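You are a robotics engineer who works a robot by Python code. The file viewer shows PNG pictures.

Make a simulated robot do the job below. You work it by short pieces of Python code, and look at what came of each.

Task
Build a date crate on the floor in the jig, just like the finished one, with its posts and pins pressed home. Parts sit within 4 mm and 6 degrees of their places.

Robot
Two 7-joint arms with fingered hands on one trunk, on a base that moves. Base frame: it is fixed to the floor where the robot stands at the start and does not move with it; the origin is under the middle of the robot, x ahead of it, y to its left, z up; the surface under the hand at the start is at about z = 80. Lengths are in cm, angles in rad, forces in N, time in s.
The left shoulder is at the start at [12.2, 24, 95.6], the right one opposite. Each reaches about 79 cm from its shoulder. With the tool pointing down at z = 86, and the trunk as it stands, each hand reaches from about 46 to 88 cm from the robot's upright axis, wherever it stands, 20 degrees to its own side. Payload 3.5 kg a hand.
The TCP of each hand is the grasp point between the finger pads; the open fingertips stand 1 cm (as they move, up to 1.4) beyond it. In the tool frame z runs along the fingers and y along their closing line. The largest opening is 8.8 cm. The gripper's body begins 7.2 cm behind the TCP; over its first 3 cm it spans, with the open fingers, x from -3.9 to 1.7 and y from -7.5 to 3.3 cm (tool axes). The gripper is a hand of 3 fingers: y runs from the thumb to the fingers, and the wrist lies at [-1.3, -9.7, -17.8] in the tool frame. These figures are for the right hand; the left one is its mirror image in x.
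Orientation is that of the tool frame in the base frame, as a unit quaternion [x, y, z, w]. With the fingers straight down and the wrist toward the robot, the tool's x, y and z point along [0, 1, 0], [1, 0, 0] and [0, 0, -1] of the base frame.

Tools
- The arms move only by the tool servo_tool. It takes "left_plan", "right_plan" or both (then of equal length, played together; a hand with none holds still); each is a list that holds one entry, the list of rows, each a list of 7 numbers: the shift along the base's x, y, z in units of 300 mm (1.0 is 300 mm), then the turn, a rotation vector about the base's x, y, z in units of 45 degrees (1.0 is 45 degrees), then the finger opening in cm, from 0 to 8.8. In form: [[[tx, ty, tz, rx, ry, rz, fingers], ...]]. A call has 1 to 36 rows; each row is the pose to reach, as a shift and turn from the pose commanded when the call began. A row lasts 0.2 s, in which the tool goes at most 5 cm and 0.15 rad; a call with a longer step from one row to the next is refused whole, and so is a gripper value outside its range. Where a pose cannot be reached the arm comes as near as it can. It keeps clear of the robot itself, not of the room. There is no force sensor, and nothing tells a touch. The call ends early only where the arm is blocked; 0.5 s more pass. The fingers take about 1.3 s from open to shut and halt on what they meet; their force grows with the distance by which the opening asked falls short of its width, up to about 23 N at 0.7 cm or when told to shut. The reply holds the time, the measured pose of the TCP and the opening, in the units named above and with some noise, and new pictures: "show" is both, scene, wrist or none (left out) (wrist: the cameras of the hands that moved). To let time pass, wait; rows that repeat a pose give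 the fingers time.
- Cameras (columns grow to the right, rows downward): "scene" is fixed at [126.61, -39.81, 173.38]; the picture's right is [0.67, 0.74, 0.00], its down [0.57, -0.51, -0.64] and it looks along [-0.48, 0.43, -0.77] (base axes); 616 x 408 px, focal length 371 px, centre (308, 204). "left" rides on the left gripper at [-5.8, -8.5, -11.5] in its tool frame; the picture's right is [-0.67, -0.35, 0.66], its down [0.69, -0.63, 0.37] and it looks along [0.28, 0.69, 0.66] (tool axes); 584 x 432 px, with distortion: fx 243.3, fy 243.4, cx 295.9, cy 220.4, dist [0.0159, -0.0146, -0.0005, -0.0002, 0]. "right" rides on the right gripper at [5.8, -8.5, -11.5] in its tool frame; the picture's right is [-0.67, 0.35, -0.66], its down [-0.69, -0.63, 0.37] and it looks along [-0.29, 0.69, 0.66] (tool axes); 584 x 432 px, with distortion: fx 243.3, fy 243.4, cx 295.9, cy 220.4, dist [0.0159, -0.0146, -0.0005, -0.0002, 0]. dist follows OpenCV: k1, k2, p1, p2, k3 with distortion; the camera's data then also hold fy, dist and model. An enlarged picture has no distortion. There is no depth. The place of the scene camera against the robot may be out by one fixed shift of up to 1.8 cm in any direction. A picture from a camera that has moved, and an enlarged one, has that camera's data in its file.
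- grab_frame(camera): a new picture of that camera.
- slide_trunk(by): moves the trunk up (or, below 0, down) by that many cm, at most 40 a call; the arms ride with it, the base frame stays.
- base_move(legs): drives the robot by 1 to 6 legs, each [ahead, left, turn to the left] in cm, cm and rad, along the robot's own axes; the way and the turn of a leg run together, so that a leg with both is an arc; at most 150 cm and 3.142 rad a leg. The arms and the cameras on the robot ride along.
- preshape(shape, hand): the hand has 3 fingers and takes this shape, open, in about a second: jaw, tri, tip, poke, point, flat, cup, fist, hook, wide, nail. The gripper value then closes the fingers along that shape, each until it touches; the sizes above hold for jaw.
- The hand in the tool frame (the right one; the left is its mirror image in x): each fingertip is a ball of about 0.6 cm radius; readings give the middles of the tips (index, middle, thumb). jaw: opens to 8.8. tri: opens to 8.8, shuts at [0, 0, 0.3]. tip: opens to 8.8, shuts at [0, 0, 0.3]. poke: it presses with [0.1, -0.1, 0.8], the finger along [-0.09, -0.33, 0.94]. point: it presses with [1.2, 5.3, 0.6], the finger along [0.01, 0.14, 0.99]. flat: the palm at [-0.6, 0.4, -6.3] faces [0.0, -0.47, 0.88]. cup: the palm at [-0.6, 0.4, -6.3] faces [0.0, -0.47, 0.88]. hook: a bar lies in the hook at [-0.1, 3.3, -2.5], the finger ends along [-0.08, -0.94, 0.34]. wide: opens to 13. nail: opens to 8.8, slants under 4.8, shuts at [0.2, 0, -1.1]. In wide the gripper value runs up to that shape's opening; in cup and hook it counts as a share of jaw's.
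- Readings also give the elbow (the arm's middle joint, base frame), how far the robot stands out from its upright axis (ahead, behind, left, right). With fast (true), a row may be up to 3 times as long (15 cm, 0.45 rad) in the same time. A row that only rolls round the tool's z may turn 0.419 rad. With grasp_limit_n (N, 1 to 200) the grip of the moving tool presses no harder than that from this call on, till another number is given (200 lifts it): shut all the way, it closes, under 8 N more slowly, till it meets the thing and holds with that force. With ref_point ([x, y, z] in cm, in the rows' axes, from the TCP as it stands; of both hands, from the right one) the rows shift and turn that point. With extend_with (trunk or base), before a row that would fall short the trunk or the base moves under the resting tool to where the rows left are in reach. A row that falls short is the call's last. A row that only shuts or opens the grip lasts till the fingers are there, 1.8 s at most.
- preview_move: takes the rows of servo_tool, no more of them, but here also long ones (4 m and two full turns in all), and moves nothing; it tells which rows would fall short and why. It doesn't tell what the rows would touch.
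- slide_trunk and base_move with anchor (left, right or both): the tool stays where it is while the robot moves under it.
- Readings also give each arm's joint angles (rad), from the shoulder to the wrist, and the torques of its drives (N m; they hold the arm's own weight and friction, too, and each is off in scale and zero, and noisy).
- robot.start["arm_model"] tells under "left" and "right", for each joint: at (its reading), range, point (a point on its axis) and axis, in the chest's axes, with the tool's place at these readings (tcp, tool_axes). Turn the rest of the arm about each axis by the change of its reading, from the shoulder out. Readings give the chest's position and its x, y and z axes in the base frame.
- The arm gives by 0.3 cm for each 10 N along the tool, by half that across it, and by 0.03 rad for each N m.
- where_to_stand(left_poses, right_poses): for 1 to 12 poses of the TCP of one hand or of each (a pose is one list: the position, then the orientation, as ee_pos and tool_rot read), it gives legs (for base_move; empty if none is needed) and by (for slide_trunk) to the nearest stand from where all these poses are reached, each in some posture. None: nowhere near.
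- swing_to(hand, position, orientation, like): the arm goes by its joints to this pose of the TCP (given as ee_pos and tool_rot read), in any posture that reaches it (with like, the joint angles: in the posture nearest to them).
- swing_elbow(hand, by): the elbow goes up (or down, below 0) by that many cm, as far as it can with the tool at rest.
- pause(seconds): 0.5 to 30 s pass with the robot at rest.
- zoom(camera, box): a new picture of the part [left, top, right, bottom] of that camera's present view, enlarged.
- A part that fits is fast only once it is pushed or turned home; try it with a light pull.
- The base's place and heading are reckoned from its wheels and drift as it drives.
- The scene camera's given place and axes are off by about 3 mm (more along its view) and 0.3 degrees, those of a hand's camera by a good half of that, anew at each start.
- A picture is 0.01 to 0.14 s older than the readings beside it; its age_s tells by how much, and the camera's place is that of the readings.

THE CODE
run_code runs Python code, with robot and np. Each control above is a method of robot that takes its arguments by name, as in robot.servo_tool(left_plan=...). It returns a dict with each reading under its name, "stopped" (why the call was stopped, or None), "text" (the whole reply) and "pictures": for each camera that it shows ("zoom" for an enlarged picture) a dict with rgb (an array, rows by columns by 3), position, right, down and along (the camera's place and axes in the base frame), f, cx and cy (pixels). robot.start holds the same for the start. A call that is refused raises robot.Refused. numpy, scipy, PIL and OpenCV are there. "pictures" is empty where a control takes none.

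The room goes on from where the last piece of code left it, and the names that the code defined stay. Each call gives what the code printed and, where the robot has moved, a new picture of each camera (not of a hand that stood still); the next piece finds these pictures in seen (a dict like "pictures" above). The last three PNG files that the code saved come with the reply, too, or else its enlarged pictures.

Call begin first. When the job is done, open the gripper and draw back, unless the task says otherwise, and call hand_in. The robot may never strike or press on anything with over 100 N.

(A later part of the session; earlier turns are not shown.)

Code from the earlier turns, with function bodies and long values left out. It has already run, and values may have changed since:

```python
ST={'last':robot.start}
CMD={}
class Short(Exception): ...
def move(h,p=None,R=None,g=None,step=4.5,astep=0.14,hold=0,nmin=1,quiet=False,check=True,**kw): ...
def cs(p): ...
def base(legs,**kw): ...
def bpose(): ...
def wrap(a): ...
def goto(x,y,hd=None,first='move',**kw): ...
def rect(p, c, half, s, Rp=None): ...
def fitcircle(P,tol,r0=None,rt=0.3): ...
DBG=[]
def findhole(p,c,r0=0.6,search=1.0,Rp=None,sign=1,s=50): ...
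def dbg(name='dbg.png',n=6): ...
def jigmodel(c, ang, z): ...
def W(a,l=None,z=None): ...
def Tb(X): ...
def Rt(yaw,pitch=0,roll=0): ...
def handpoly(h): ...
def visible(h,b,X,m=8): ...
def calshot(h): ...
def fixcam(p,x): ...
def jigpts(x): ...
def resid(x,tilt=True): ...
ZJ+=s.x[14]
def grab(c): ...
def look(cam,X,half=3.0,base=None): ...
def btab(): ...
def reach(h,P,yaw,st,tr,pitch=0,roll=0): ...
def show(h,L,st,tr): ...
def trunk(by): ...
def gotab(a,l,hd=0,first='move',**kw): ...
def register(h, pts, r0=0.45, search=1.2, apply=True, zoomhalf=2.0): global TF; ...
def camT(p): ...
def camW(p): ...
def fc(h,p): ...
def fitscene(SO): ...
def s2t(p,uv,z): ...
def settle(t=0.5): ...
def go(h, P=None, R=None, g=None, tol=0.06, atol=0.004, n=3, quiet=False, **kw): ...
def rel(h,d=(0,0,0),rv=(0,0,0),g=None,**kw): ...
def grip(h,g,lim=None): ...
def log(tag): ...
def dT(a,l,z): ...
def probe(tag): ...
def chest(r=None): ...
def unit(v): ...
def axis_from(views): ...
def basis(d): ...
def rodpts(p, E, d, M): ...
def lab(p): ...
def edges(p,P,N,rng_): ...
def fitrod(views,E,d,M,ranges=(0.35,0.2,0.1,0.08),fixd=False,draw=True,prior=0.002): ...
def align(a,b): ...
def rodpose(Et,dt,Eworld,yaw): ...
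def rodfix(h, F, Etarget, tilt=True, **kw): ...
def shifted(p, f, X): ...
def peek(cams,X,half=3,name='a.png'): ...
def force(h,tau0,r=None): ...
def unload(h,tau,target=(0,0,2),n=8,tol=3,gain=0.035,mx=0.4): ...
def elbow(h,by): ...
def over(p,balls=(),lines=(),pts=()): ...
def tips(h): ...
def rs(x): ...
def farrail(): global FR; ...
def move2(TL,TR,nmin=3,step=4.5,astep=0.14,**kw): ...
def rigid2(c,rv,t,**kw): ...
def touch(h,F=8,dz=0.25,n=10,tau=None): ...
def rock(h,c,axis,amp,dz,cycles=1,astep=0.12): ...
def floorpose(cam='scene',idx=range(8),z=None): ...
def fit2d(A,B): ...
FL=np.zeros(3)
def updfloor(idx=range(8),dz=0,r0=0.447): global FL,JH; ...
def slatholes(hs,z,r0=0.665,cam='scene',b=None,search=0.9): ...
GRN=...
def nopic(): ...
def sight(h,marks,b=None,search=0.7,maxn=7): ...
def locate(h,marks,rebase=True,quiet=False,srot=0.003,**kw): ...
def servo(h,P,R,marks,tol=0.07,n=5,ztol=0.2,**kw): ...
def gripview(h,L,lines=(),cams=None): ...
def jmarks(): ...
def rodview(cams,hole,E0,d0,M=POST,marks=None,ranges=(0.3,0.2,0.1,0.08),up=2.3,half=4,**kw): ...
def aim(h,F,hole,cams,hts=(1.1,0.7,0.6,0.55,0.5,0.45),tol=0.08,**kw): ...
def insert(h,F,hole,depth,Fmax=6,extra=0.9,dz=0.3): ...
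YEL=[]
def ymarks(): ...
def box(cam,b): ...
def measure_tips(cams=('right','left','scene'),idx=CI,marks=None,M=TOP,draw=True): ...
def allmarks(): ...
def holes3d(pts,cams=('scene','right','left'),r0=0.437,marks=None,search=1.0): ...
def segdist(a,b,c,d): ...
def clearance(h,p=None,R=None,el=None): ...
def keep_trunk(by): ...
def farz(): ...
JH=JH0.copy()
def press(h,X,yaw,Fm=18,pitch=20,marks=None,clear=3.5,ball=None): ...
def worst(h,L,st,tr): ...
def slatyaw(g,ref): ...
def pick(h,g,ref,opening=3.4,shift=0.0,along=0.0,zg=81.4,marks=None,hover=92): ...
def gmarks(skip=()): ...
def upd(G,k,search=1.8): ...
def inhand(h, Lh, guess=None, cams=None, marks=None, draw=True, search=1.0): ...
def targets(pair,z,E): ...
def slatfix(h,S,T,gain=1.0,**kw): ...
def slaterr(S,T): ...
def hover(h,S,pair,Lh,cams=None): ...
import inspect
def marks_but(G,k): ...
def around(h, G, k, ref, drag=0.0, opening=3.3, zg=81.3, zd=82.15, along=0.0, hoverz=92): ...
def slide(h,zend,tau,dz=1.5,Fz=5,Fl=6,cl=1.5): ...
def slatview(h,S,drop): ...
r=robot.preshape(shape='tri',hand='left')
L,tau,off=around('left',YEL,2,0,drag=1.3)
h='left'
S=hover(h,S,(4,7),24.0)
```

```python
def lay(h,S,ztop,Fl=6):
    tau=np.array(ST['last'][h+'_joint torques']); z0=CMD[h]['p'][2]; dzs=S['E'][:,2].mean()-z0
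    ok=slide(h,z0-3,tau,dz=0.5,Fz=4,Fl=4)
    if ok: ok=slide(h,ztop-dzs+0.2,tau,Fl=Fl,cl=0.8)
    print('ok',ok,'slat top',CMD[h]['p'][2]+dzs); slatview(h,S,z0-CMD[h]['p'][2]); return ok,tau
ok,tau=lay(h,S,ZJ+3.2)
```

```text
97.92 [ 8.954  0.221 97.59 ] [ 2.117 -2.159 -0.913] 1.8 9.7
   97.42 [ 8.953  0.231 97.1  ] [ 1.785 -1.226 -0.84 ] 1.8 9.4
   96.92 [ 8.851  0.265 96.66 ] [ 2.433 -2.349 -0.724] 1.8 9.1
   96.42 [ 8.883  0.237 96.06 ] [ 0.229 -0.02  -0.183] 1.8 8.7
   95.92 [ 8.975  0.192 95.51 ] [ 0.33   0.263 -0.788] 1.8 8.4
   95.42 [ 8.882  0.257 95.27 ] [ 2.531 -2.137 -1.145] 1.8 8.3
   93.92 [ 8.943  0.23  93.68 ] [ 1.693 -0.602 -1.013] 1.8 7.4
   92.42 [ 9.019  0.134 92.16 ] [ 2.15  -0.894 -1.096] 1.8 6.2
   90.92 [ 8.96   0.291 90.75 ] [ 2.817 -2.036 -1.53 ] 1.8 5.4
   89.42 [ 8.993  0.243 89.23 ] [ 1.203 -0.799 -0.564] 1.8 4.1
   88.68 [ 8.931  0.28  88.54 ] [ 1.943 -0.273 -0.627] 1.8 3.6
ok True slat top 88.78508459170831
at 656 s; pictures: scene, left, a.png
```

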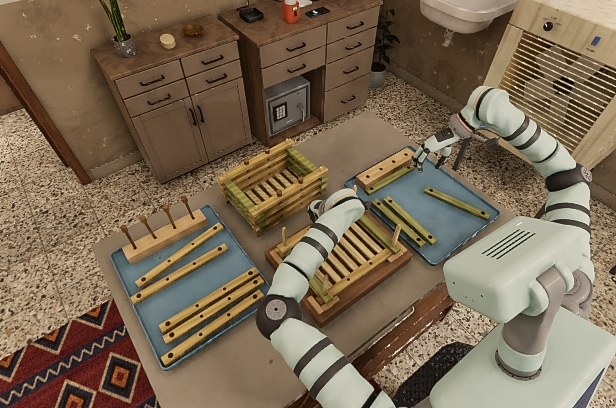

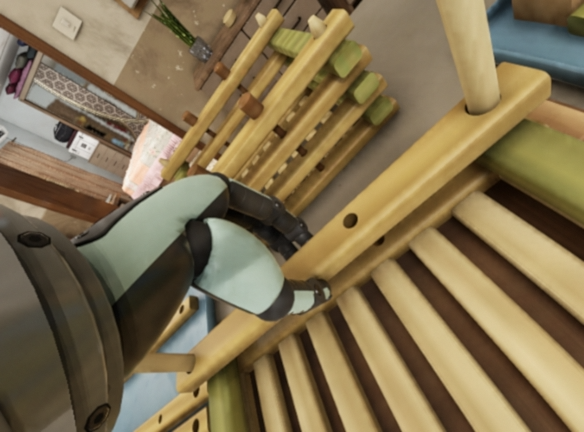

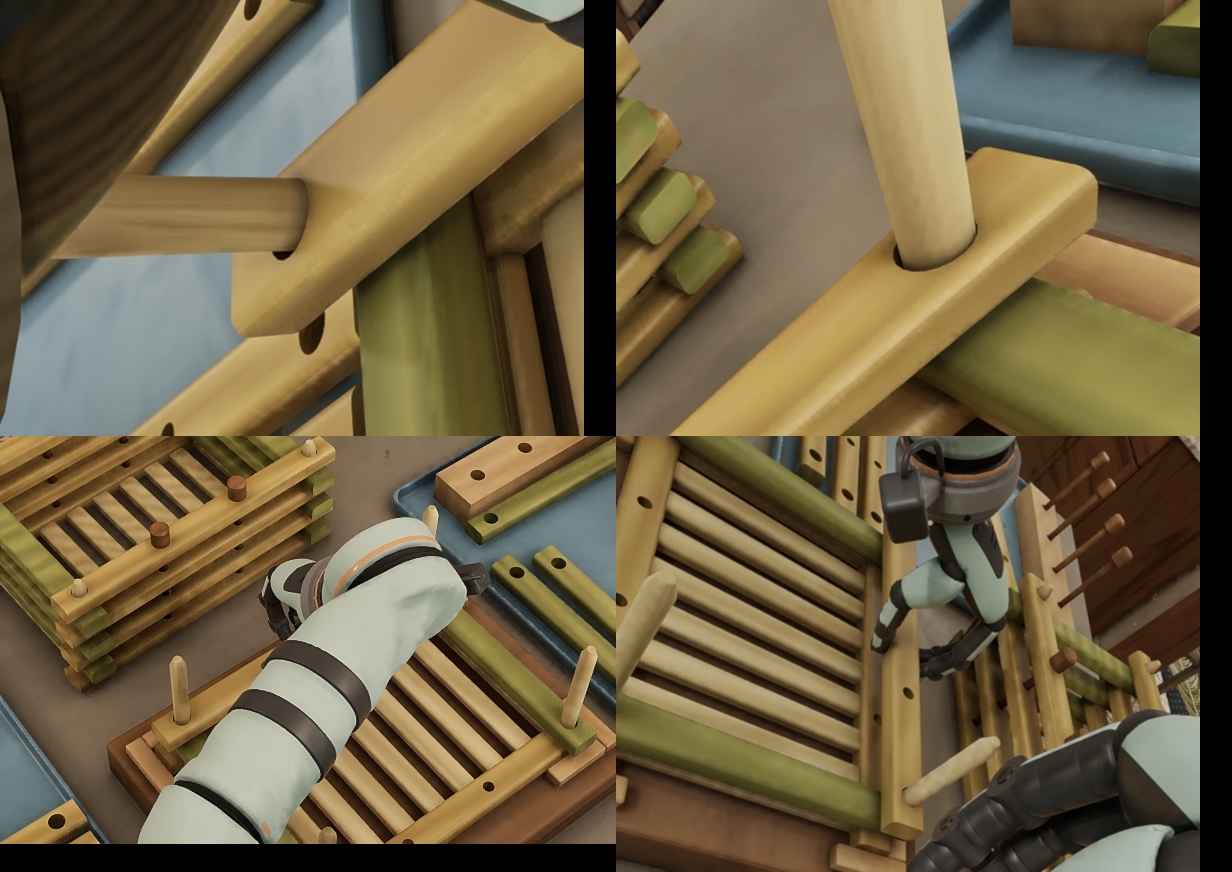

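```python
def release(h,tau,up=101):
    grip(h,3.4); rel(h,(0,0,2.5),step=0.8,quiet=True); print('after release',force(h,tau))
    if up>CMD[h]['p'][2]: rel(h,(0,0,up-CMD[h]['p'][2]),step=3,quiet=True)
MK={i:(JH[i].copy(),0.437) for i in (1,2,5,6)}
def jmarks(): return list(MK.values())
def updmk(idx,z,r0=0.455):
    b=grab('scene')
    for i in idx:
        Xw=W(JH[i][0],JH[i][1],z); f=findhole(look('scene',Xw,2,b),Xw,r0,0.6)
        if f['q']>0.9 and abs(f['r']/r0-1)<0.08: MK[i]=(Tb(f['X']),r0); print('mark',i,(Tb(f['X'])-JH[i])[:2],round(f['r'],3))
        else: MK.pop(i,None); print('mark',i,'not seen',f['q'],f['r'])
    DBG.clear()
def around(h,G,k,ref,drag=0.0,shift=0.0,opening=3.3,zg=81.35,zd=82.15,along=0.0,hoverz=92):
    # fingers down on both sides of slat k; drag>0 draws it toward the thumb's side first, <0 pushes it with the thumb
    g=G[k]; mk=marks_but(G,k); yaw=slatyaw(g,ref); R=Rt(yaw); c=W(g.mean(0))+R.apply([along,shift,0]); y=R.apply([0,1,0])
    move(h,[c[0],c[1],hoverz],R,g=opening,step=3.5,astep=0.12,quiet=True)
    move(h,[c[0],c[1],85],R,step=2,quiet=True); locate(h,mk,quiet=True)
    move(h,[c[0],c[1],83.5],R,step=0.7,quiet=True)
    L=servo(h,[c[0],c[1],83.2],R,mk,tol=0.12,ztol=0.4,n=3,quiet=True)
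    tau=np.array(ST['last'][h+'_joint torques'])
    move(h,[c[0],c[1],zd],R,step=0.4,quiet=True); print('at drag height',force(h,tau),ST['last'][h+'_fingertips'])
    if drag:
        s=np.sign(drag)*(opening-2.3)/2
        rel(h,-y*(drag+s+shift),step=0.3,quiet=True); print('dragged',force(h,tau)); rel(h,y*s,step=0.3,quiet=True); upd(G,k,search=2.6)
    g=G[k]; yaw=slatyaw(g,ref); R=Rt(yaw); c=W(g.mean(0))+R.apply([along,0,0]); locate(h,mk,quiet=True)
    move(h,[c[0],c[1],zg],R,step=0.3,quiet=True,nmin=3); L=locate(h,mk,quiet=True)
    upd(G,k); c=W(G[k].mean(0))+R.apply([along,0,0]); off=R.inv().apply(L['p']-[c[0],c[1],zg])
    print('yaw %.1f'%yaw,'off(tool)',off,'F',force(h,tau),'elbow',Tb(ST['last'][h+'_elbow']),ST['last'][h+'_fingertips'])
    return L,tau,off
release(h,tau)
move(h,W(10.5,34.8,101),Rt(0),step=3.5,quiet=True)
updmk((5,6),ZJ+3.2)
L,tau,off=around('left',YEL,3,0,drag=-1.4,shift=0.65)
gripview('left',L); nopic()
```

```text
left grip 3.23 [[-0.75, 2.28, 0.33], [0.72, 2.2, 0.39], [0.0, -2.46, 0.34]]
after release [ 1.973 -0.489 -0.494]
mark 5 [-0.085  0.028] 0.465
mark 6 [-0.085  0.027] 0.467
at drag height [-4.107  2.267 15.827] [[-0.59, 2.18, 0.33], [0.72, 2.2, 0.39], [0.1, -2.1, 0.22]]
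dragged [-3.513  2.214 10.576]
slat 3 [10.481 46.809 81.75  10.496 22.812 81.75 ] [np.float64(1.0), np.float64(1.0)] 23.996703143100437
slat 3 [10.743 46.787 81.75  10.737 22.794 81.75 ] [np.float64(1.0), np.float64(1.0)] 23.99230663927361
yaw 0.0 off(tool) [ 0.114 -0.171  0.011] F [-0.207  0.198 13.04 ] elbow [-25.466  50.613  97.9  ] [[-0.72, 2.14, 0.35], [0.73, 2.32, 0.24], [-0.14, -2.27, 0.32]]
at 673 s; pictures: scene, left, a.png
```

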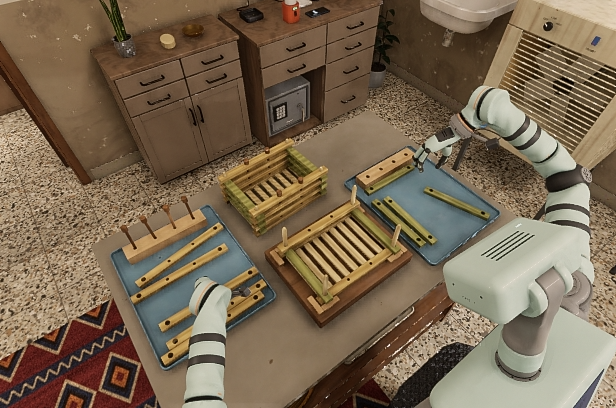

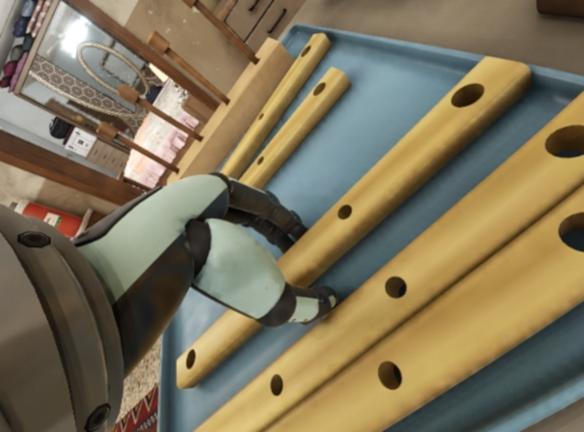

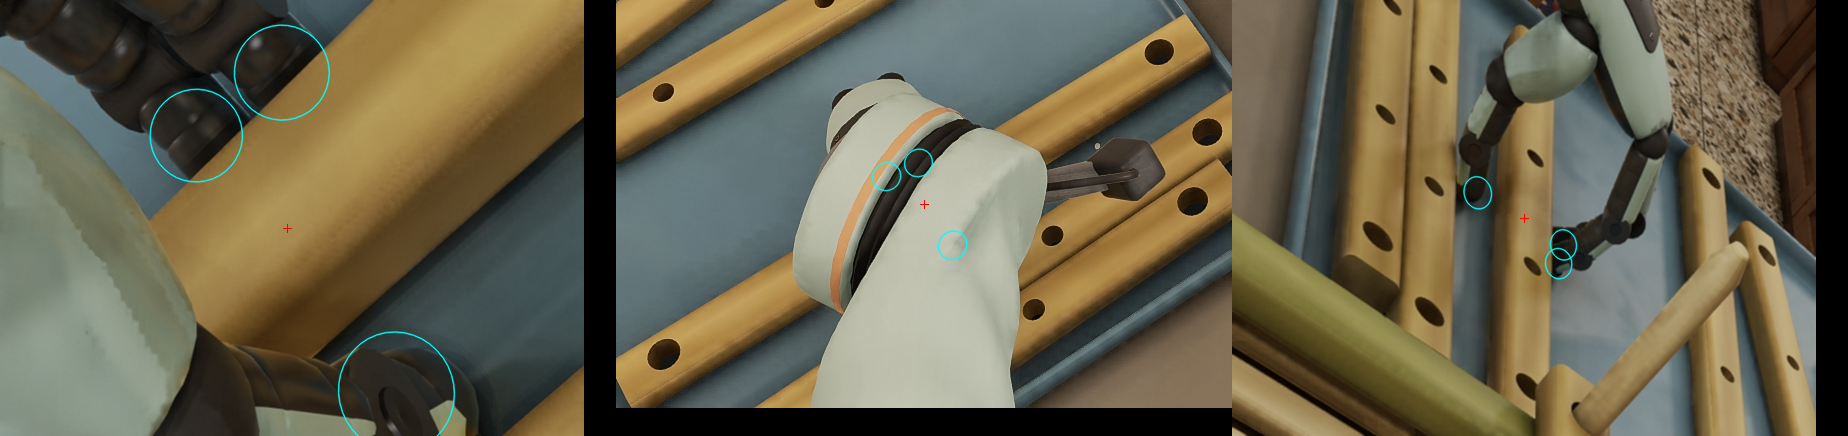

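```python
rel(h,(0,0,0.35),step=0.2,quiet=True); print(force(h,tau))
y=CMD[h]['R'].apply([0,1,0])
rel(h,y*1.7,step=0.3,quiet=True); print(force(h,tau)); rel(h,-y*0.5,step=0.3,quiet=True); print(force(h,tau))
for k in (0,1,3,4,5): upd(YEL,k,search=2.0)
mk=marks_but(YEL,3); L=locate(h,mk)
gripview('left',L); nopic()
```

```text
[ 1.309 -0.331  7.405]
[-0.688  1.533  7.508]
[2.944 0.537 7.632]
slat 0 [26.145 47.201 81.75  30.037 23.52  81.75 ] [np.float64(1.0), np.float64(1.0)] 23.998661057902133
slat 1 [22.194 49.934 81.75  22.55  25.942 81.75 ] [np.float64(1.0), np.float64(1.0)] 23.99448079389703
slat 3 [12.165 46.802 81.75  11.674 22.813 81.75 ] [np.float64(1.0), np.float64(1.0)] 23.993816559062154
slat 4 [ 5.29  47.117 81.75   5.985 23.134 81.75 ] [np.float64(1.0), np.float64(1.0)] 23.993164696011817
slat 5 [ 2.82  49.387 81.75   3.514 25.405 81.75 ] [np.float64(1.0), np.float64(1.0)] 23.992802695846247
left n 7 true [11.632 34.896 81.412] true-meas [ 0.021 -0.173  0.042] true-cmd [-0.138 -0.006 -0.287] rot [-0.    -0.002  0.   ] rot-cmd [0.004 0.002 0.002] res 0.005
at 676 s; pictures: scene, left, a.png
```

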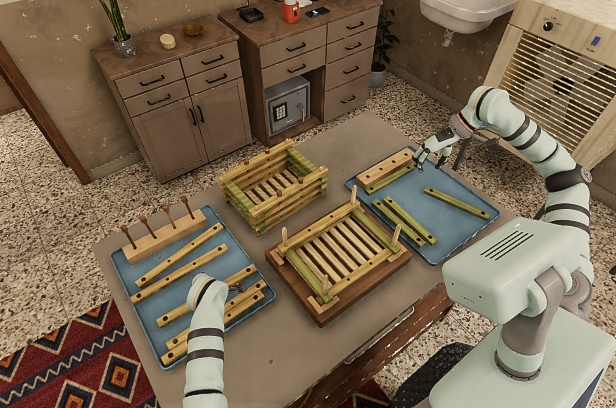

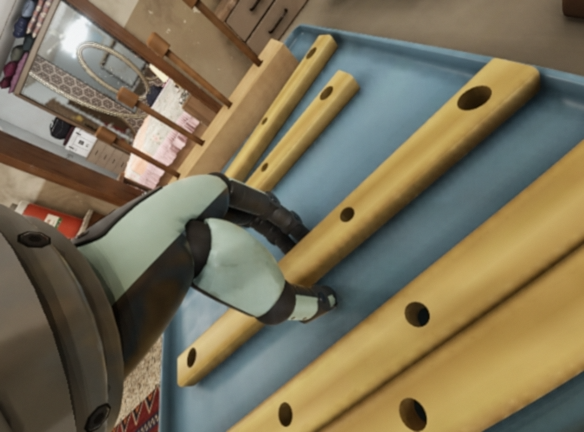

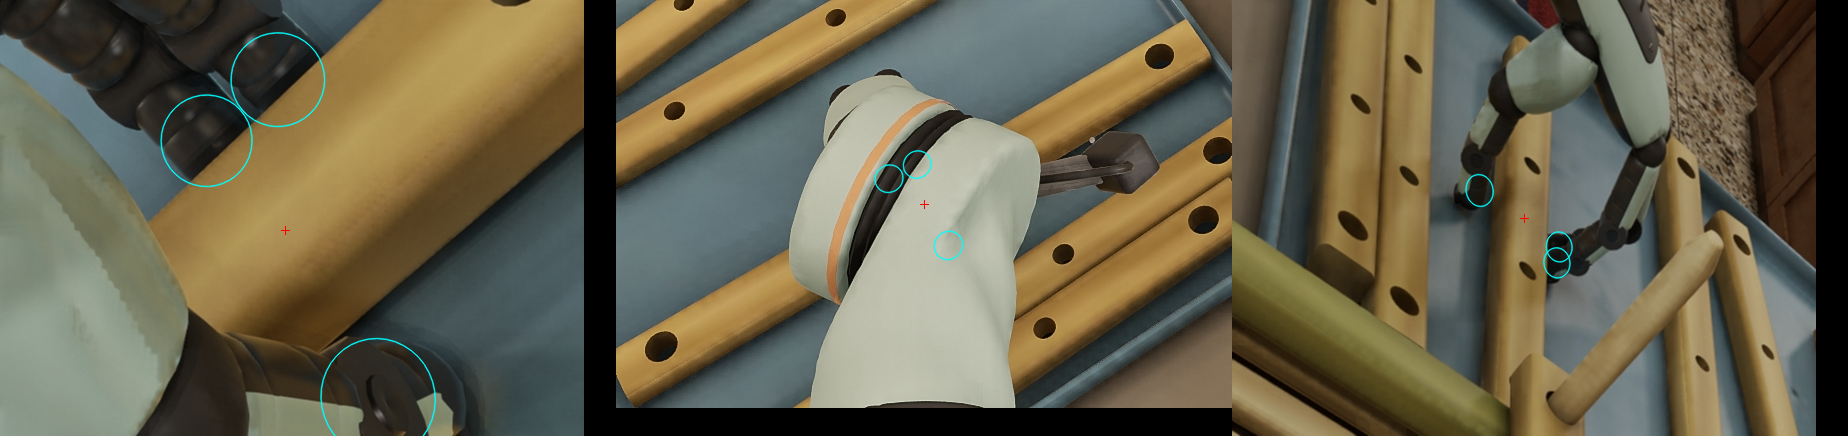

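```python
g=YEL[3]; R=Rt(slatyaw(g,0)); c=W(g.mean(0))
move(h,[c[0],c[1],82.6],R,step=0.4,quiet=True); print(force(h,tau))
rel(h,(0,0,-0.3),step=0.2,quiet=True); print(force(h,tau)); tau=np.array(ST['last'][h+'_joint torques'])
for k in range(4):
    rel(h,(0,0,-0.25),step=0.15,quiet=True); L=locate(h,mk,quiet=True,rebase=False); Fo=force(h,tau); print(Tb(L['p']),CMD[h]['p'][2],Fo,ST['last'][h+'_fingertips'])
    if Fo[2]>4: break
upd(YEL,3); print(R.inv().apply(L['p']-W(YEL[3].mean(0))))
nopic()
```

```text
[-1.654  0.609  1.055]
[-2.615  0.503  1.297]
[11.929 34.822 81.762] 82.05 [ 1.427  0.174 -0.719] [[-0.65, 2.15, 0.4], [0.64, 2.21, 0.28], [-0.05, -2.41, 0.28]]
[11.738 34.745 81.522] 81.8 [-0.399  0.266  0.722] [[-0.65, 2.15, 0.4], [0.64, 2.21, 0.28], [-0.05, -2.41, 0.28]]
[11.773 34.725 81.438] 81.55 [-1.273  0.887  6.009] [[-0.65, 2.15, 0.4], [0.64, 2.21, 0.28], [-0.05, -2.41, 0.28]]
slat 3 [12.166 46.802 81.75  11.675 22.811 81.75 ] [np.float64(1.0), np.float64(1.0)] 23.996092534721598
[-0.084 -0.145  0.312]
at 680 s; pictures: scene
```

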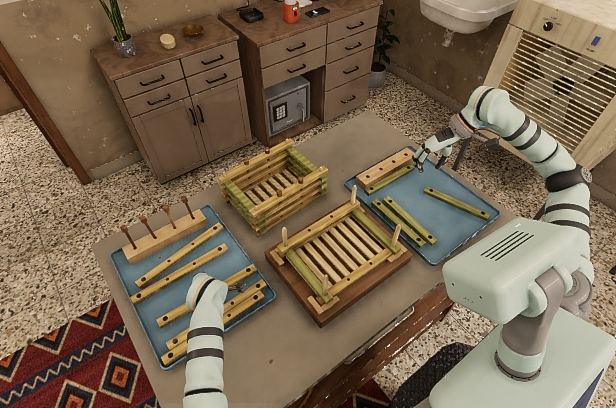

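```python
rel(h,np.array([0,0,0.17])+R.apply([0.08,0.14,0]),step=0.15,quiet=True); print(force(h,tau))
grip(h,0,10); YEL[3]=None
rel(h,(0,0,2),step=0.7,quiet=True); rel(h,(0,0,18),step=3,quiet=True); print(ST['last'][h+'_grip_width'])
move(h,W(-8.25,0,101),Rt(0.6),step=3.5,quiet=True); print(clearance(h),ST['last'][h+'_joint angles'],Tb(ST['last'][h+'_elbow']))
S=inhand(h,24.0)
S=hover(h,S,(0,3),24.0); print(clearance(h))
slatview(h,S,0)
```

```text
[-0.477  0.209  1.822]
left grip 1.88 [[-0.73, 1.55, 0.37], [0.76, 1.49, 0.28], [0.05, -1.77, 0.33]]
1.93
{'fore': np.float64(17.8), 'hand': np.float64(11.7), 'cam': np.float64(15.3)} [2.246, 0.819, -1.211, 2.011, 2.126, -2.086, 2.396] [-16.5    32.116 116.04 ]
obs [(0, 'left'), (1, 'left'), (1, 'right')] res 1.2 tool [ 11.975  -0.307  -0.288 -12.025  -0.181  -0.296] table [ -8.679  12.034 100.824] [ -8.324 -11.963 100.744]
obs [(0, 'left'), (1, 'left'), (1, 'right')] res 1.0 tool [ 11.856  -0.043  -0.139 -12.144   0.046  -0.174] table [-8.491 11.872 99.333] [ -8.172 -12.126  99.288]
  err [-0.116 -0.026  0.078 -0.041 -0.025  0.033]
obs [(0, 'left'), (1, 'left'), (1, 'right')] res 1.0 tool [ 11.905  -0.278  -0.223 -12.095  -0.224  -0.214] table [-8.411 11.821 98.56 ] [ -8.078 -12.177  98.511]
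  err [-0.035 -0.077  0.005  0.053 -0.076 -0.044]
{'fore': np.float64(15.6), 'hand': np.float64(10.2), 'cam': np.float64(13.3)}
at 690 s; pictures: scene, left, dbg.png, a.png
```

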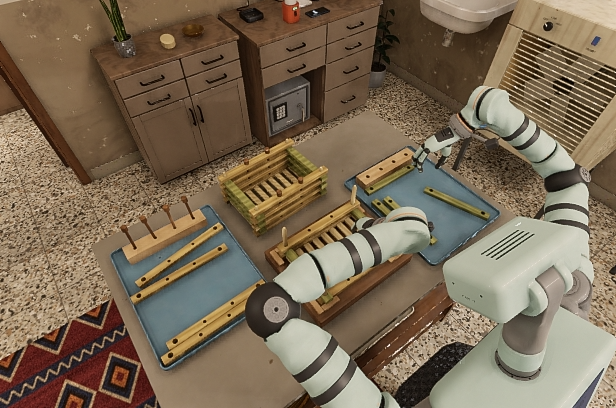

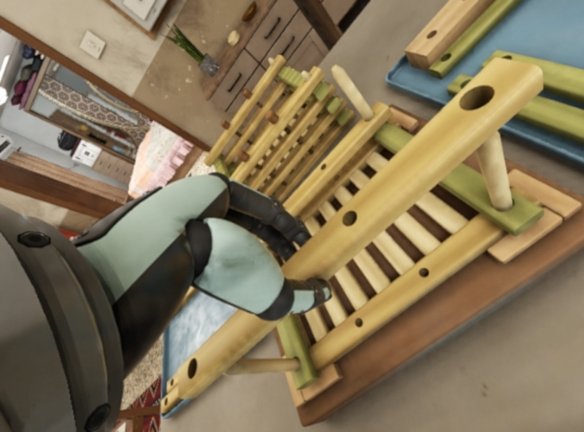

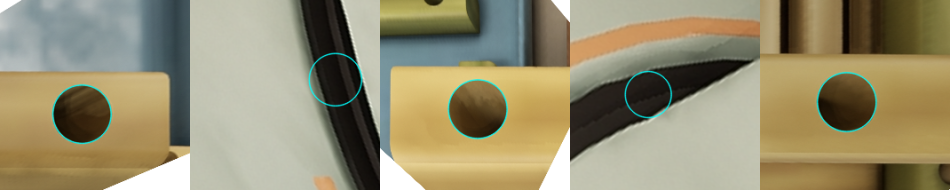

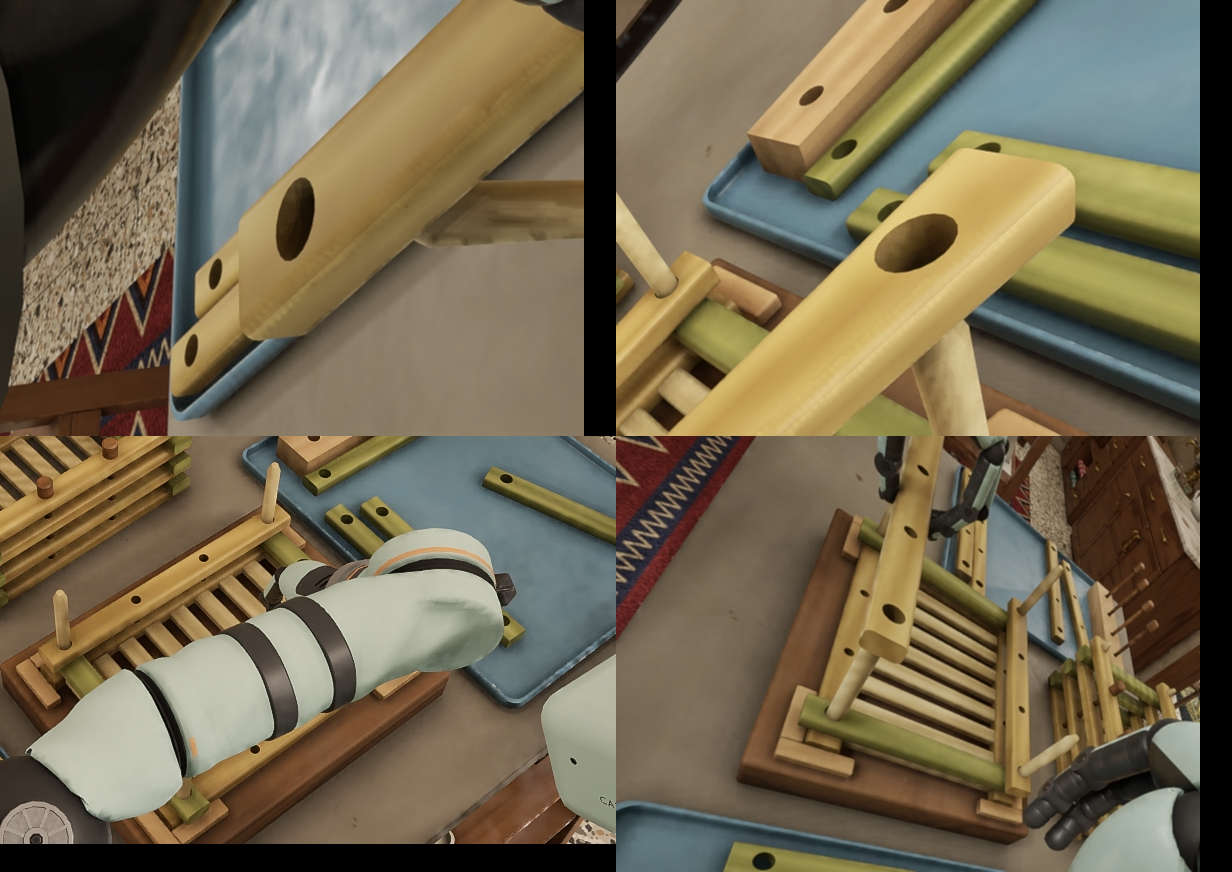

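```python
ok,tau=lay(h,S,ZJ+3.2)
```

```text
97.82 [-8.015  0.102 97.67 ] [ 0.402  0.637 -0.766] 1.94 9.8
   97.32 [-7.942  0.046 97.19 ] [-0.066  1.577 -0.019] 1.94 9.6
   96.82 [-7.991  0.033 96.7  ] [ 0.724  1.156 -0.3  ] 1.91 9.3
   96.32 [-8.15   0.185 96.23 ] [ 0.168  1.243 -0.053] 1.91 8.9
   95.82 [-7.878  0.16  95.71 ] [0.248 1.599 0.018] 1.91 8.6
   95.32 [-7.991  0.023 95.16 ] [ 1.403  1.509 -0.544] 1.95 8.4
   93.82 [-8.053  0.07  93.78 ] [ 0.808  2.408 -0.123] 1.96 7.6
   92.32 [-8.139  0.175 92.3  ] [ 1.526  2.449 -0.407] 1.97 6.9
   90.82 [-8.12   0.186 90.73 ] [ 2.593  0.26  -1.68 ] 1.97 6.4
   89.32 [-8.038  0.161 89.35 ] [2.548 0.787 0.759] 1.97 6.1
   88.57 [-7.983  0.064 88.39 ] [ 3.098 -0.513 -2.554] 1.97 6.1
ok True slat top 88.78508459170831
at 699 s; pictures: scene, left, a.png
```

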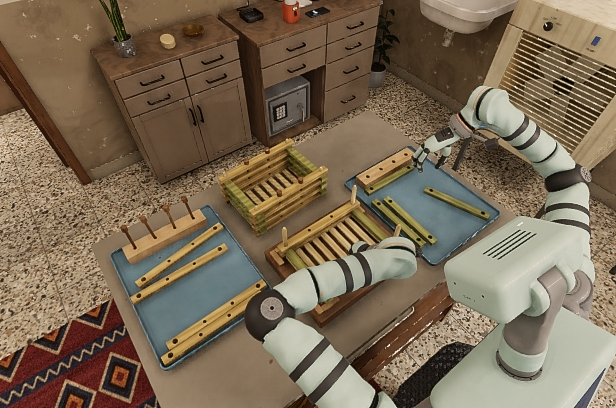

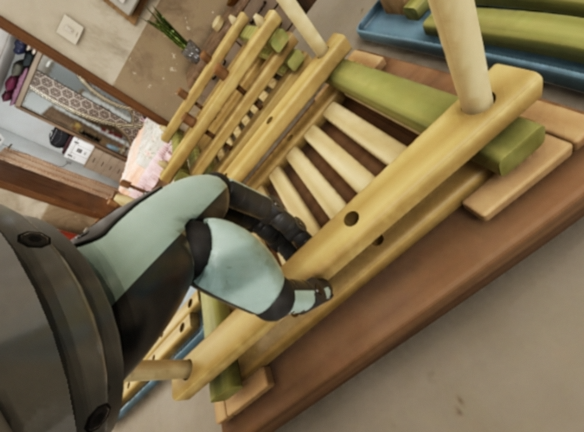

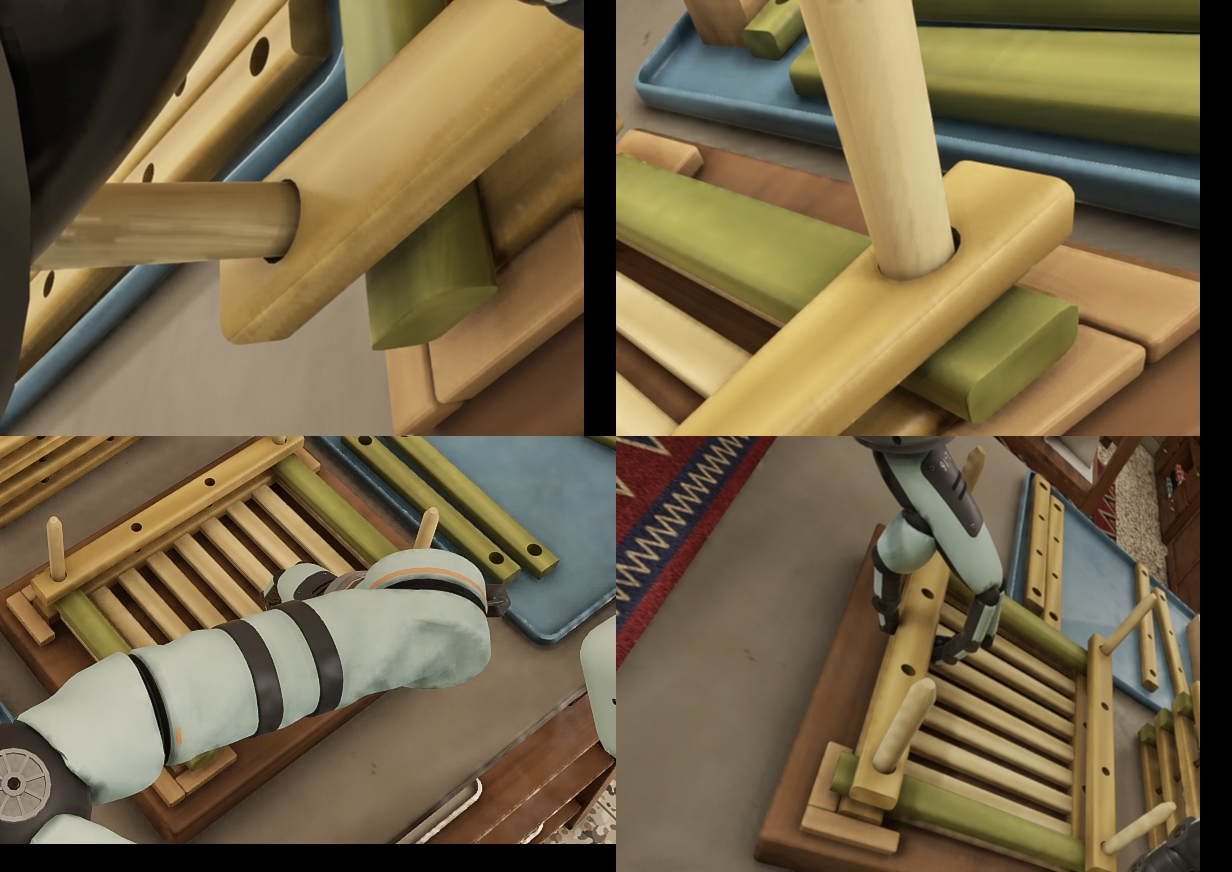

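```python
def down(h,z,tau,F=3.5,dz=0.3):
    while CMD[h]['p'][2]>z+0.02:
        rel(h,(0,0,-min(dz,CMD[h]['p'][2]-z)),step=0.15,quiet=True,check=False); Fo=force(h,tau)
        if Fo[2]>F: print('  touch at',round(CMD[h]['p'][2],2),Fo); return False
    return True
def around(h,G,k,ref,drag=0.0,shift=0.0,opening=3.3,zg=81.35,zd=82.15,along=0.0,hoverz=92):
    g=G[k]; mk=marks_but(G,k); yaw=slatyaw(g,ref); R=Rt(yaw); c=W(g.mean(0))+R.apply([along,shift,0]); y=R.apply([0,1,0])
    move(h,[c[0],c[1],hoverz],R,g=opening,step=3.5,astep=0.12,quiet=True)
    move(h,[c[0],c[1],85],R,step=2,quiet=True); locate(h,mk,quiet=True)
    move(h,[c[0],c[1],83.9],R,step=0.7,quiet=True)
    L=servo(h,[c[0],c[1],83.6],R,mk,tol=0.12,ztol=0.4,n=3,quiet=True)
    move(h,[c[0],c[1],83.0],R,step=0.3,quiet=True); tau=np.array(ST['last'][h+'_joint torques'])
    ok=down(h,zd,tau); print('at drag height',CMD[h]['p'][2],force(h,tau),ST['last'][h+'_fingertips'])
    if not ok and CMD[h]['p'][2]>82.45: return locate(h,mk),tau,None
    if drag:
        s=np.sign(drag)*(opening-2.3)/2
        rel(h,-y*(drag+s+shift),step=0.3,quiet=True); print('dragged',force(h,tau)); rel(h,y*s,step=0.3,quiet=True); g0=G[k].copy(); upd(G,k,search=2.6)
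        if np.linalg.norm(G[k].mean(0)-g0.mean(0))<abs(drag)*0.5: return locate(h,mk),tau,None
    g=G[k]; yaw=slatyaw(g,ref); R=Rt(yaw); c=W(g.mean(0))+R.apply([along,0,0]); locate(h,mk,quiet=True)
    move(h,[c[0],c[1],CMD[h]['p'][2]-0.1],R,step=0.3,quiet=True,nmin=2)
    if not down(h,zg,tau,dz=0.22): rel(h,(0,0,0.12),quiet=True)
    L=locate(h,mk,quiet=True)
    upd(G,k); c=W(G[k].mean(0))+R.apply([along,0,0]); off=R.inv().apply(L['p']-[c[0],c[1],zg])
    print('yaw %.1f'%yaw,'off(tool)',off,'F',force(h,tau),'elbow',Tb(ST['last'][h+'_elbow']),ST['last'][h+'_fingertips'])
    return L,tau,off
release(h,tau,103)
move('left',W(-2,30,104),Rt(-55),step=3.5,quiet=True)
updmk((1,2,5,6),ZJ+3.2)
L,tau,off=around('right',GRN,2,90,drag=1.9,shift=-0.4)
gripview('right',L); nopic()
```

```text
left grip 3.36 [[-0.64, 2.36, 0.36], [0.65, 2.2, 0.3], [-0.05, -2.35, 0.29]]
after release [0.98  1.348 0.093]
mark 1 [-0.072 -0.052] 0.464
mark 2 [-0.072 -0.052] 0.466
mark 5 [-0.085  0.028] 0.466
mark 6 [-0.085  0.026] 0.467
  touch at 82.4 [-2.075 -1.237  5.363]
at drag height 82.4 [-2.075 -1.237  5.363] [[0.69, 2.22, 0.27], [-0.8, 2.21, 0.32], [0.02, -2.31, 0.31]]
dragged [0.392 0.704 0.048]
slat 2 [  6.241 -28.214  81.75  -10.771 -27.917  81.75 ] [np.float64(1.0), np.float64(1.0)] 17.01468986035348
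slat 2 [  6.242 -28.213  81.75  -10.771 -27.914  81.75 ] [np.float64(1.0), np.float64(1.0)] 17.01613292828685
yaw 89.0 off(tool) [ 0.04   0.118 -0.111] F [ 1.295  0.619 -0.353] elbow [-27.681 -46.554  95.25 ] [[0.66, 2.28, 0.28], [-0.74, 2.21, 0.31], [0.02, -2.31, 0.31]]
at 719 s; pictures: scene, right, left, a.png
```

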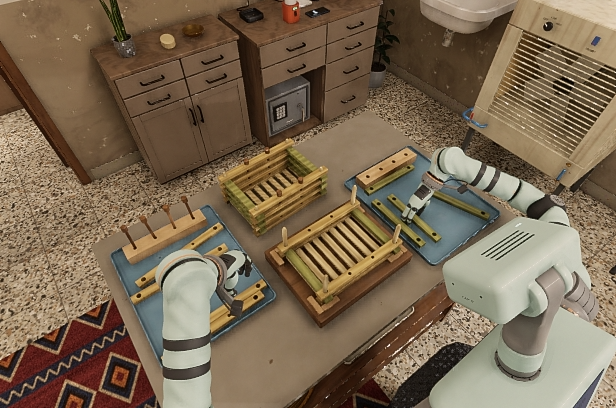

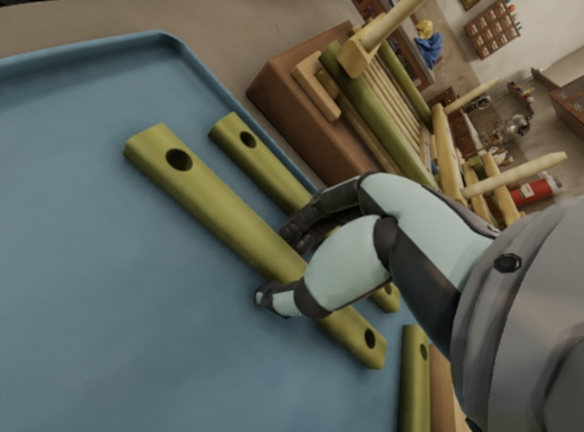

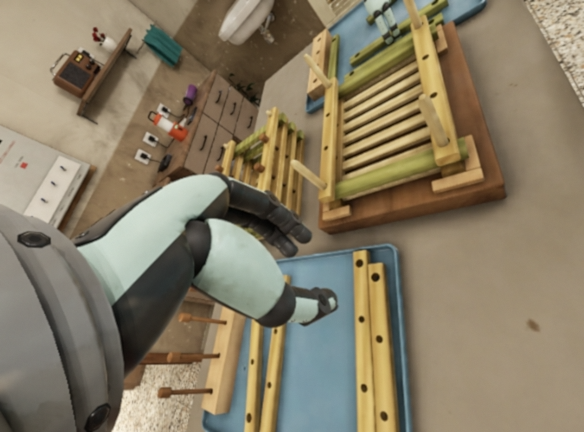

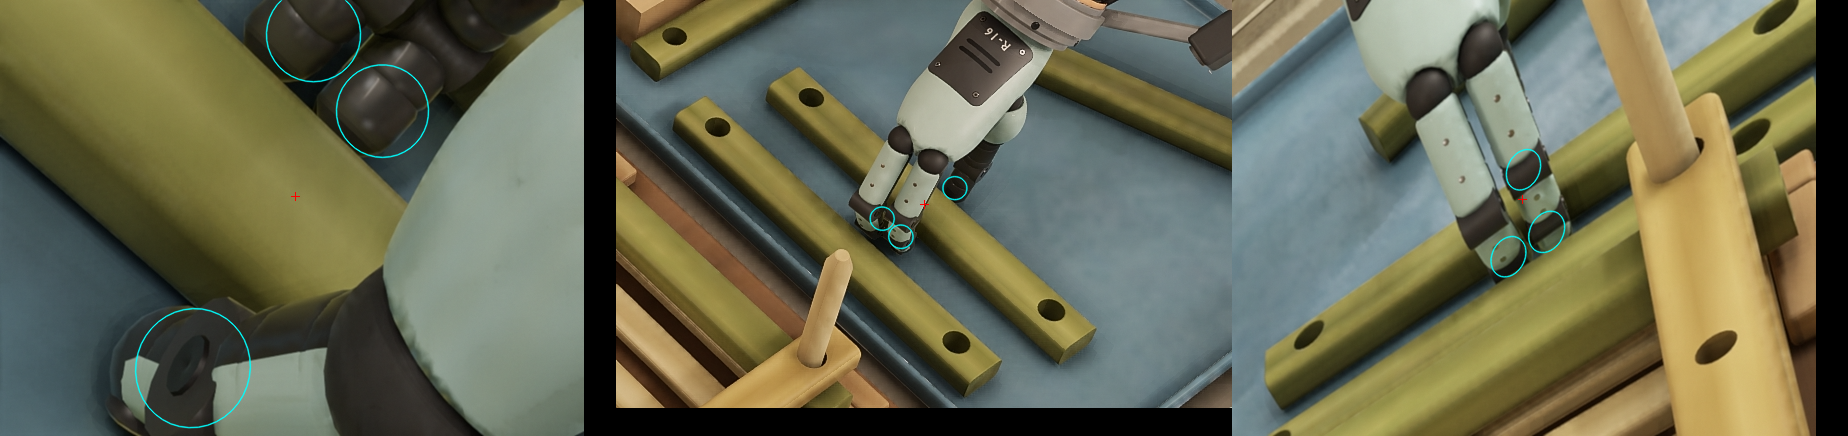

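```python
h='right'
updfloor([1,2,5,6],3.2,0.462)
def carry(h,G,k,pair,yaw,Lh,ztop,auto=True):
    grip(h,0,10); G[k]=None
    rel(h,(0,0,2),step=0.7,quiet=True); rel(h,(0,0,101-CMD[h]['p'][2]),step=3,quiet=True); w=ST['last'][h+'_grip_width']; print('width',w)
    if w<1.5: raise Short('no slat')
    m=JH[list(pair)].mean(0)
    move(h,W(m[0],m[1],101),Rt(yaw+FL[2]),step=3.5,quiet=True); print(clearance(h),ST['last'][h+'_joint angles'],Tb(ST['last'][h+'_elbow']))
    S=inhand(h,Lh,draw=False); S=hover(h,S,pair,Lh); e=slaterr(S,targets(pair,S['E'][:,2].mean(),S['E']))
    if not auto or np.abs(e[:,:2]).max()>0.16 or np.abs(e[:,2]).max()>0.2: slatview(h,S,0); return S,False,None
    ok,tau=lay(h,S,ztop); return S,ok,tau
S,ok,tau=carry(h,GRN,2,(0,4),90,17.0,ZJ+4.8)
```

```text
floor [ 0.167 -0.027  0.8  ] n 4 res 0.021
right grip 1.75 [[0.6, 1.56, 0.4], [-0.72, 1.61, 0.46], [-0.07, -1.72, 0.34]]
Traceback (most recent call last):
  File "code129", line 13, in <module>
    S,ok,tau=carry(h,GRN,2,(0,4),90,17.0,ZJ+4.8)
             ~~~~~^^^^^^^^^^^^^^^^^^^^^^^^^^^^^^
  File "code129", line 6, in carry
    rel(h,(0,0,2),step=0.7,quiet=True); rel(h,(0,0,101-CMD[h]['p'][2]),step=3,quiet=True); w=ST['last'][h+'_grip_width']; print('width',w)
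                                        ~~~^^^^^^^^^^^^^^^^^^^^^^^^^^^^^^^^^^^^^^^^^^^^^^
  File "code36", line 15, in rel
    c=CMD[h]; return move(h,c['p']+np.array(d,float),Rot.from_rotvec(rv)*c['R'],g,**kw)
                     ~~~~^^^^^^^^^^^^^^^^^^^^^^^^^^^^^^^^^^^^^^^^^^^^^^^^^^^^^^^^^^^^^^
  File "code13", line 13, in move
    if not t.startswith('every row'): raise Short(t)
                                      ^^^^^^^^^^^^^^
Short: right hand would fall short: row 6 (row 6: joint 5 at its end (1 is at the shoulder); short by 0.9 cm and 0.0 rad; another posture of the arm reaches the last pose; with extend_with the robot looks for a place from which the rows are in reach)
right fingertips at the last pose, as now bent (base frame): [[93.7, 29.5, 100.5], [92.3, 29.6, 100.6], [93.3, 32.7, 100.7]]
at 721 s; pictures: scene, right, 3463_zoom.png, 3464_zoom.png, 3465_zoom.png
```

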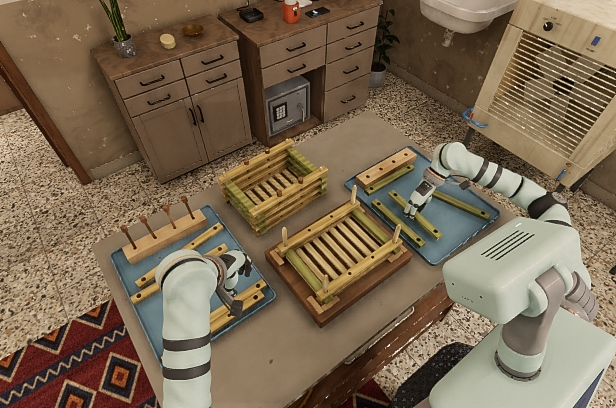

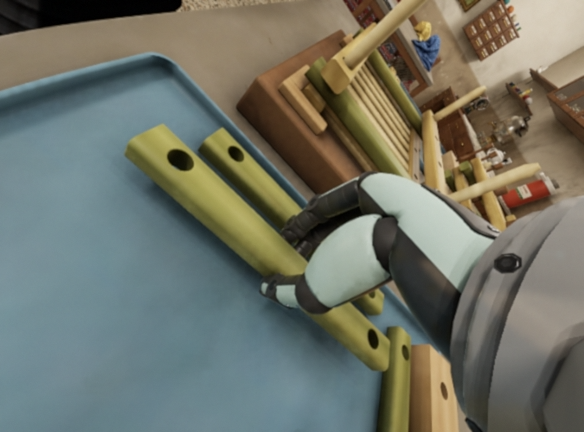

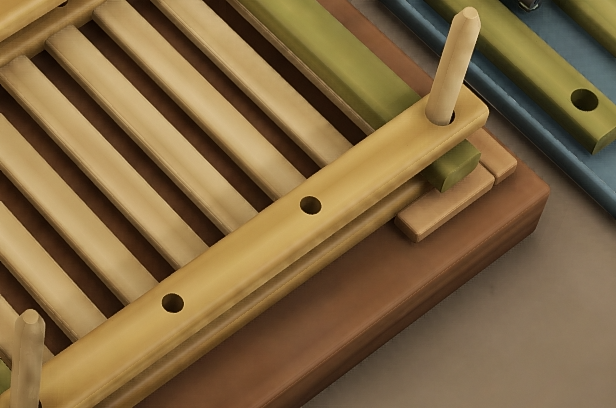

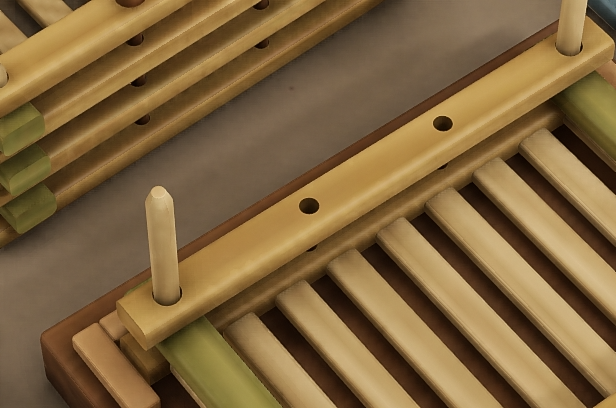

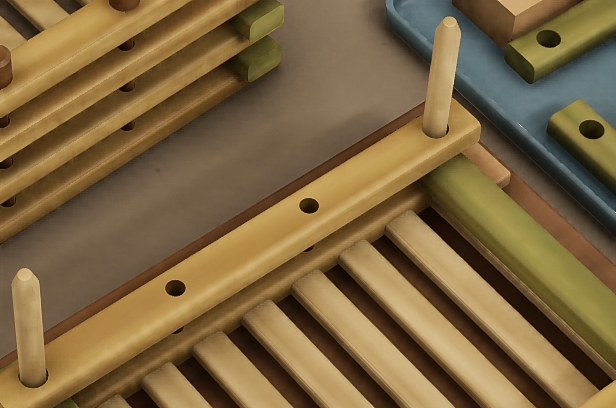

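```python
rel(h,(0,0,6),step=2,quiet=True)
trunk(5); CMD[h]['g']=0
print(CMD[h]['p'],ST['last'][h+'_grip_width'],ST['last'][h+'_joint angles'])
move('left',W(-2,30,104),Rt(-55),step=3.5,quiet=True)
def bring(h,pair,yaw,Lh,ztop,auto=True):
    rel(h,(0,0,101-CMD[h]['p'][2]),step=3,quiet=True); w=ST['last'][h+'_grip_width']; print('width',w)
    if w<1.5: raise Short('no slat')
    m=JH[list(pair)].mean(0)
    move(h,W(m[0],m[1],101),Rt(yaw+FL[2]),step=3.5,quiet=True); print(clearance(h),ST['last'][h+'_joint angles'],Tb(ST['last'][h+'_elbow']))
    S=inhand(h,Lh,draw=False); S=hover(h,S,pair,Lh); e=slaterr(S,targets(pair,S['E'][:,2].mean(),S['E']))
    if not auto or np.abs(e[:,:2]).max()>0.16 or np.abs(e[:,2]).max()>0.2: slatview(h,S,0); return S,False,None
    ok,tau=lay(h,S,ztop); return S,ok,tau
def carry(h,G,k,pair,yaw,Lh,ztop,auto=True):
    grip(h,0,10); G[k]=None
    rel(h,(0,0,2),step=0.7,quiet=True); return bring(h,pair,yaw,Lh,ztop,auto)
S,ok,tau=bring(h,(0,4),90,17.0,ZJ+4.8)
```

```text
trunk [-15.3, 30.2] None [140.22, 0.1, 106.99]
[93.01 31.03 94.27] 1.85 [1.197, 1.258, -0.59, 1.513, 2.595, -1.871, -0.407]
width 1.85
{'fore': np.float64(10.2), 'hand': np.float64(10.4), 'cam': np.float64(15.2)} [1.829, 0.358, -0.881, 1.049, 2.183, -1.641, -0.024] [-15.108 -17.953 109.44 ]
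obs [(0, 'right'), (0, 'left'), (1, 'right'), (1, 'scene'), (1, 'left')] res 1.1 tool [ 8.646  0.138 -0.31  -8.351  0.095 -0.647] table [ -8.538  11.732 101.295] [  8.458  11.844 101.651]
obs [(0, 'right'), (0, 'scene'), (0, 'left'), (1, 'right'), (1, 'scene'), (1, 'left')] res 3.1 tool [ 8.499 -0.032 -0.602 -8.5    0.031 -0.468] table [-8.501 11.757 99.488] [ 8.49  12.161 99.112]
  err [-0.002 -0.095  0.233 -0.009  0.071 -0.143]
obs [(0, 'right'), (0, 'scene'), (0, 'left'), (1, 'right'), (1, 'scene'), (1, 'left')] res 1.0 tool [ 8.438  0.068 -0.512 -8.561  0.071 -0.335] table [-8.485 11.781 98.649] [ 8.512 12.053 98.46 ]
  err [ 0.015 -0.071  0.094  0.013 -0.037 -0.095]
   97.63 [-0.145 12.201 97.66 ] [0.148 0.439 0.468] 1.94 7.7
   97.13 [-0.008 12.258 97.05 ] [ 0.559  0.358 -0.561] 1.94 7.1
   96.63 [-0.033 12.157 96.68 ] [ 0.953  0.642 -0.259] 1.94 6.9
   96.13 [ 0.09  12.113 96.13 ] [1.216 0.361 0.191] 1.94 6.4
   95.63 [-0.131 12.302 95.56 ] [ 1.817  0.343 -0.511] 1.94 6.1
   95.13 [-0.032 12.147 95.21 ] [1.371 0.737 0.714] 1.94 5.8
   93.63 [-0.206 12.217 93.65 ] [3.448 0.53  0.075] 1.94 4.9
   92.13 [-0.104 12.183 92.1  ] [ 1.769 -0.674  0.82 ] 1.95 4.0
   90.63 [-0.006 12.218 90.53 ] [ 2.387  0.105 -0.328] 1.95 3.3
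   89.96 [-0.142 12.141 89.87 ] [3.781 2.368 0.815] 1.93 2.9
ok True slat top 90.3850845917083
at 739 s; pictures: scene, right, a.png
```

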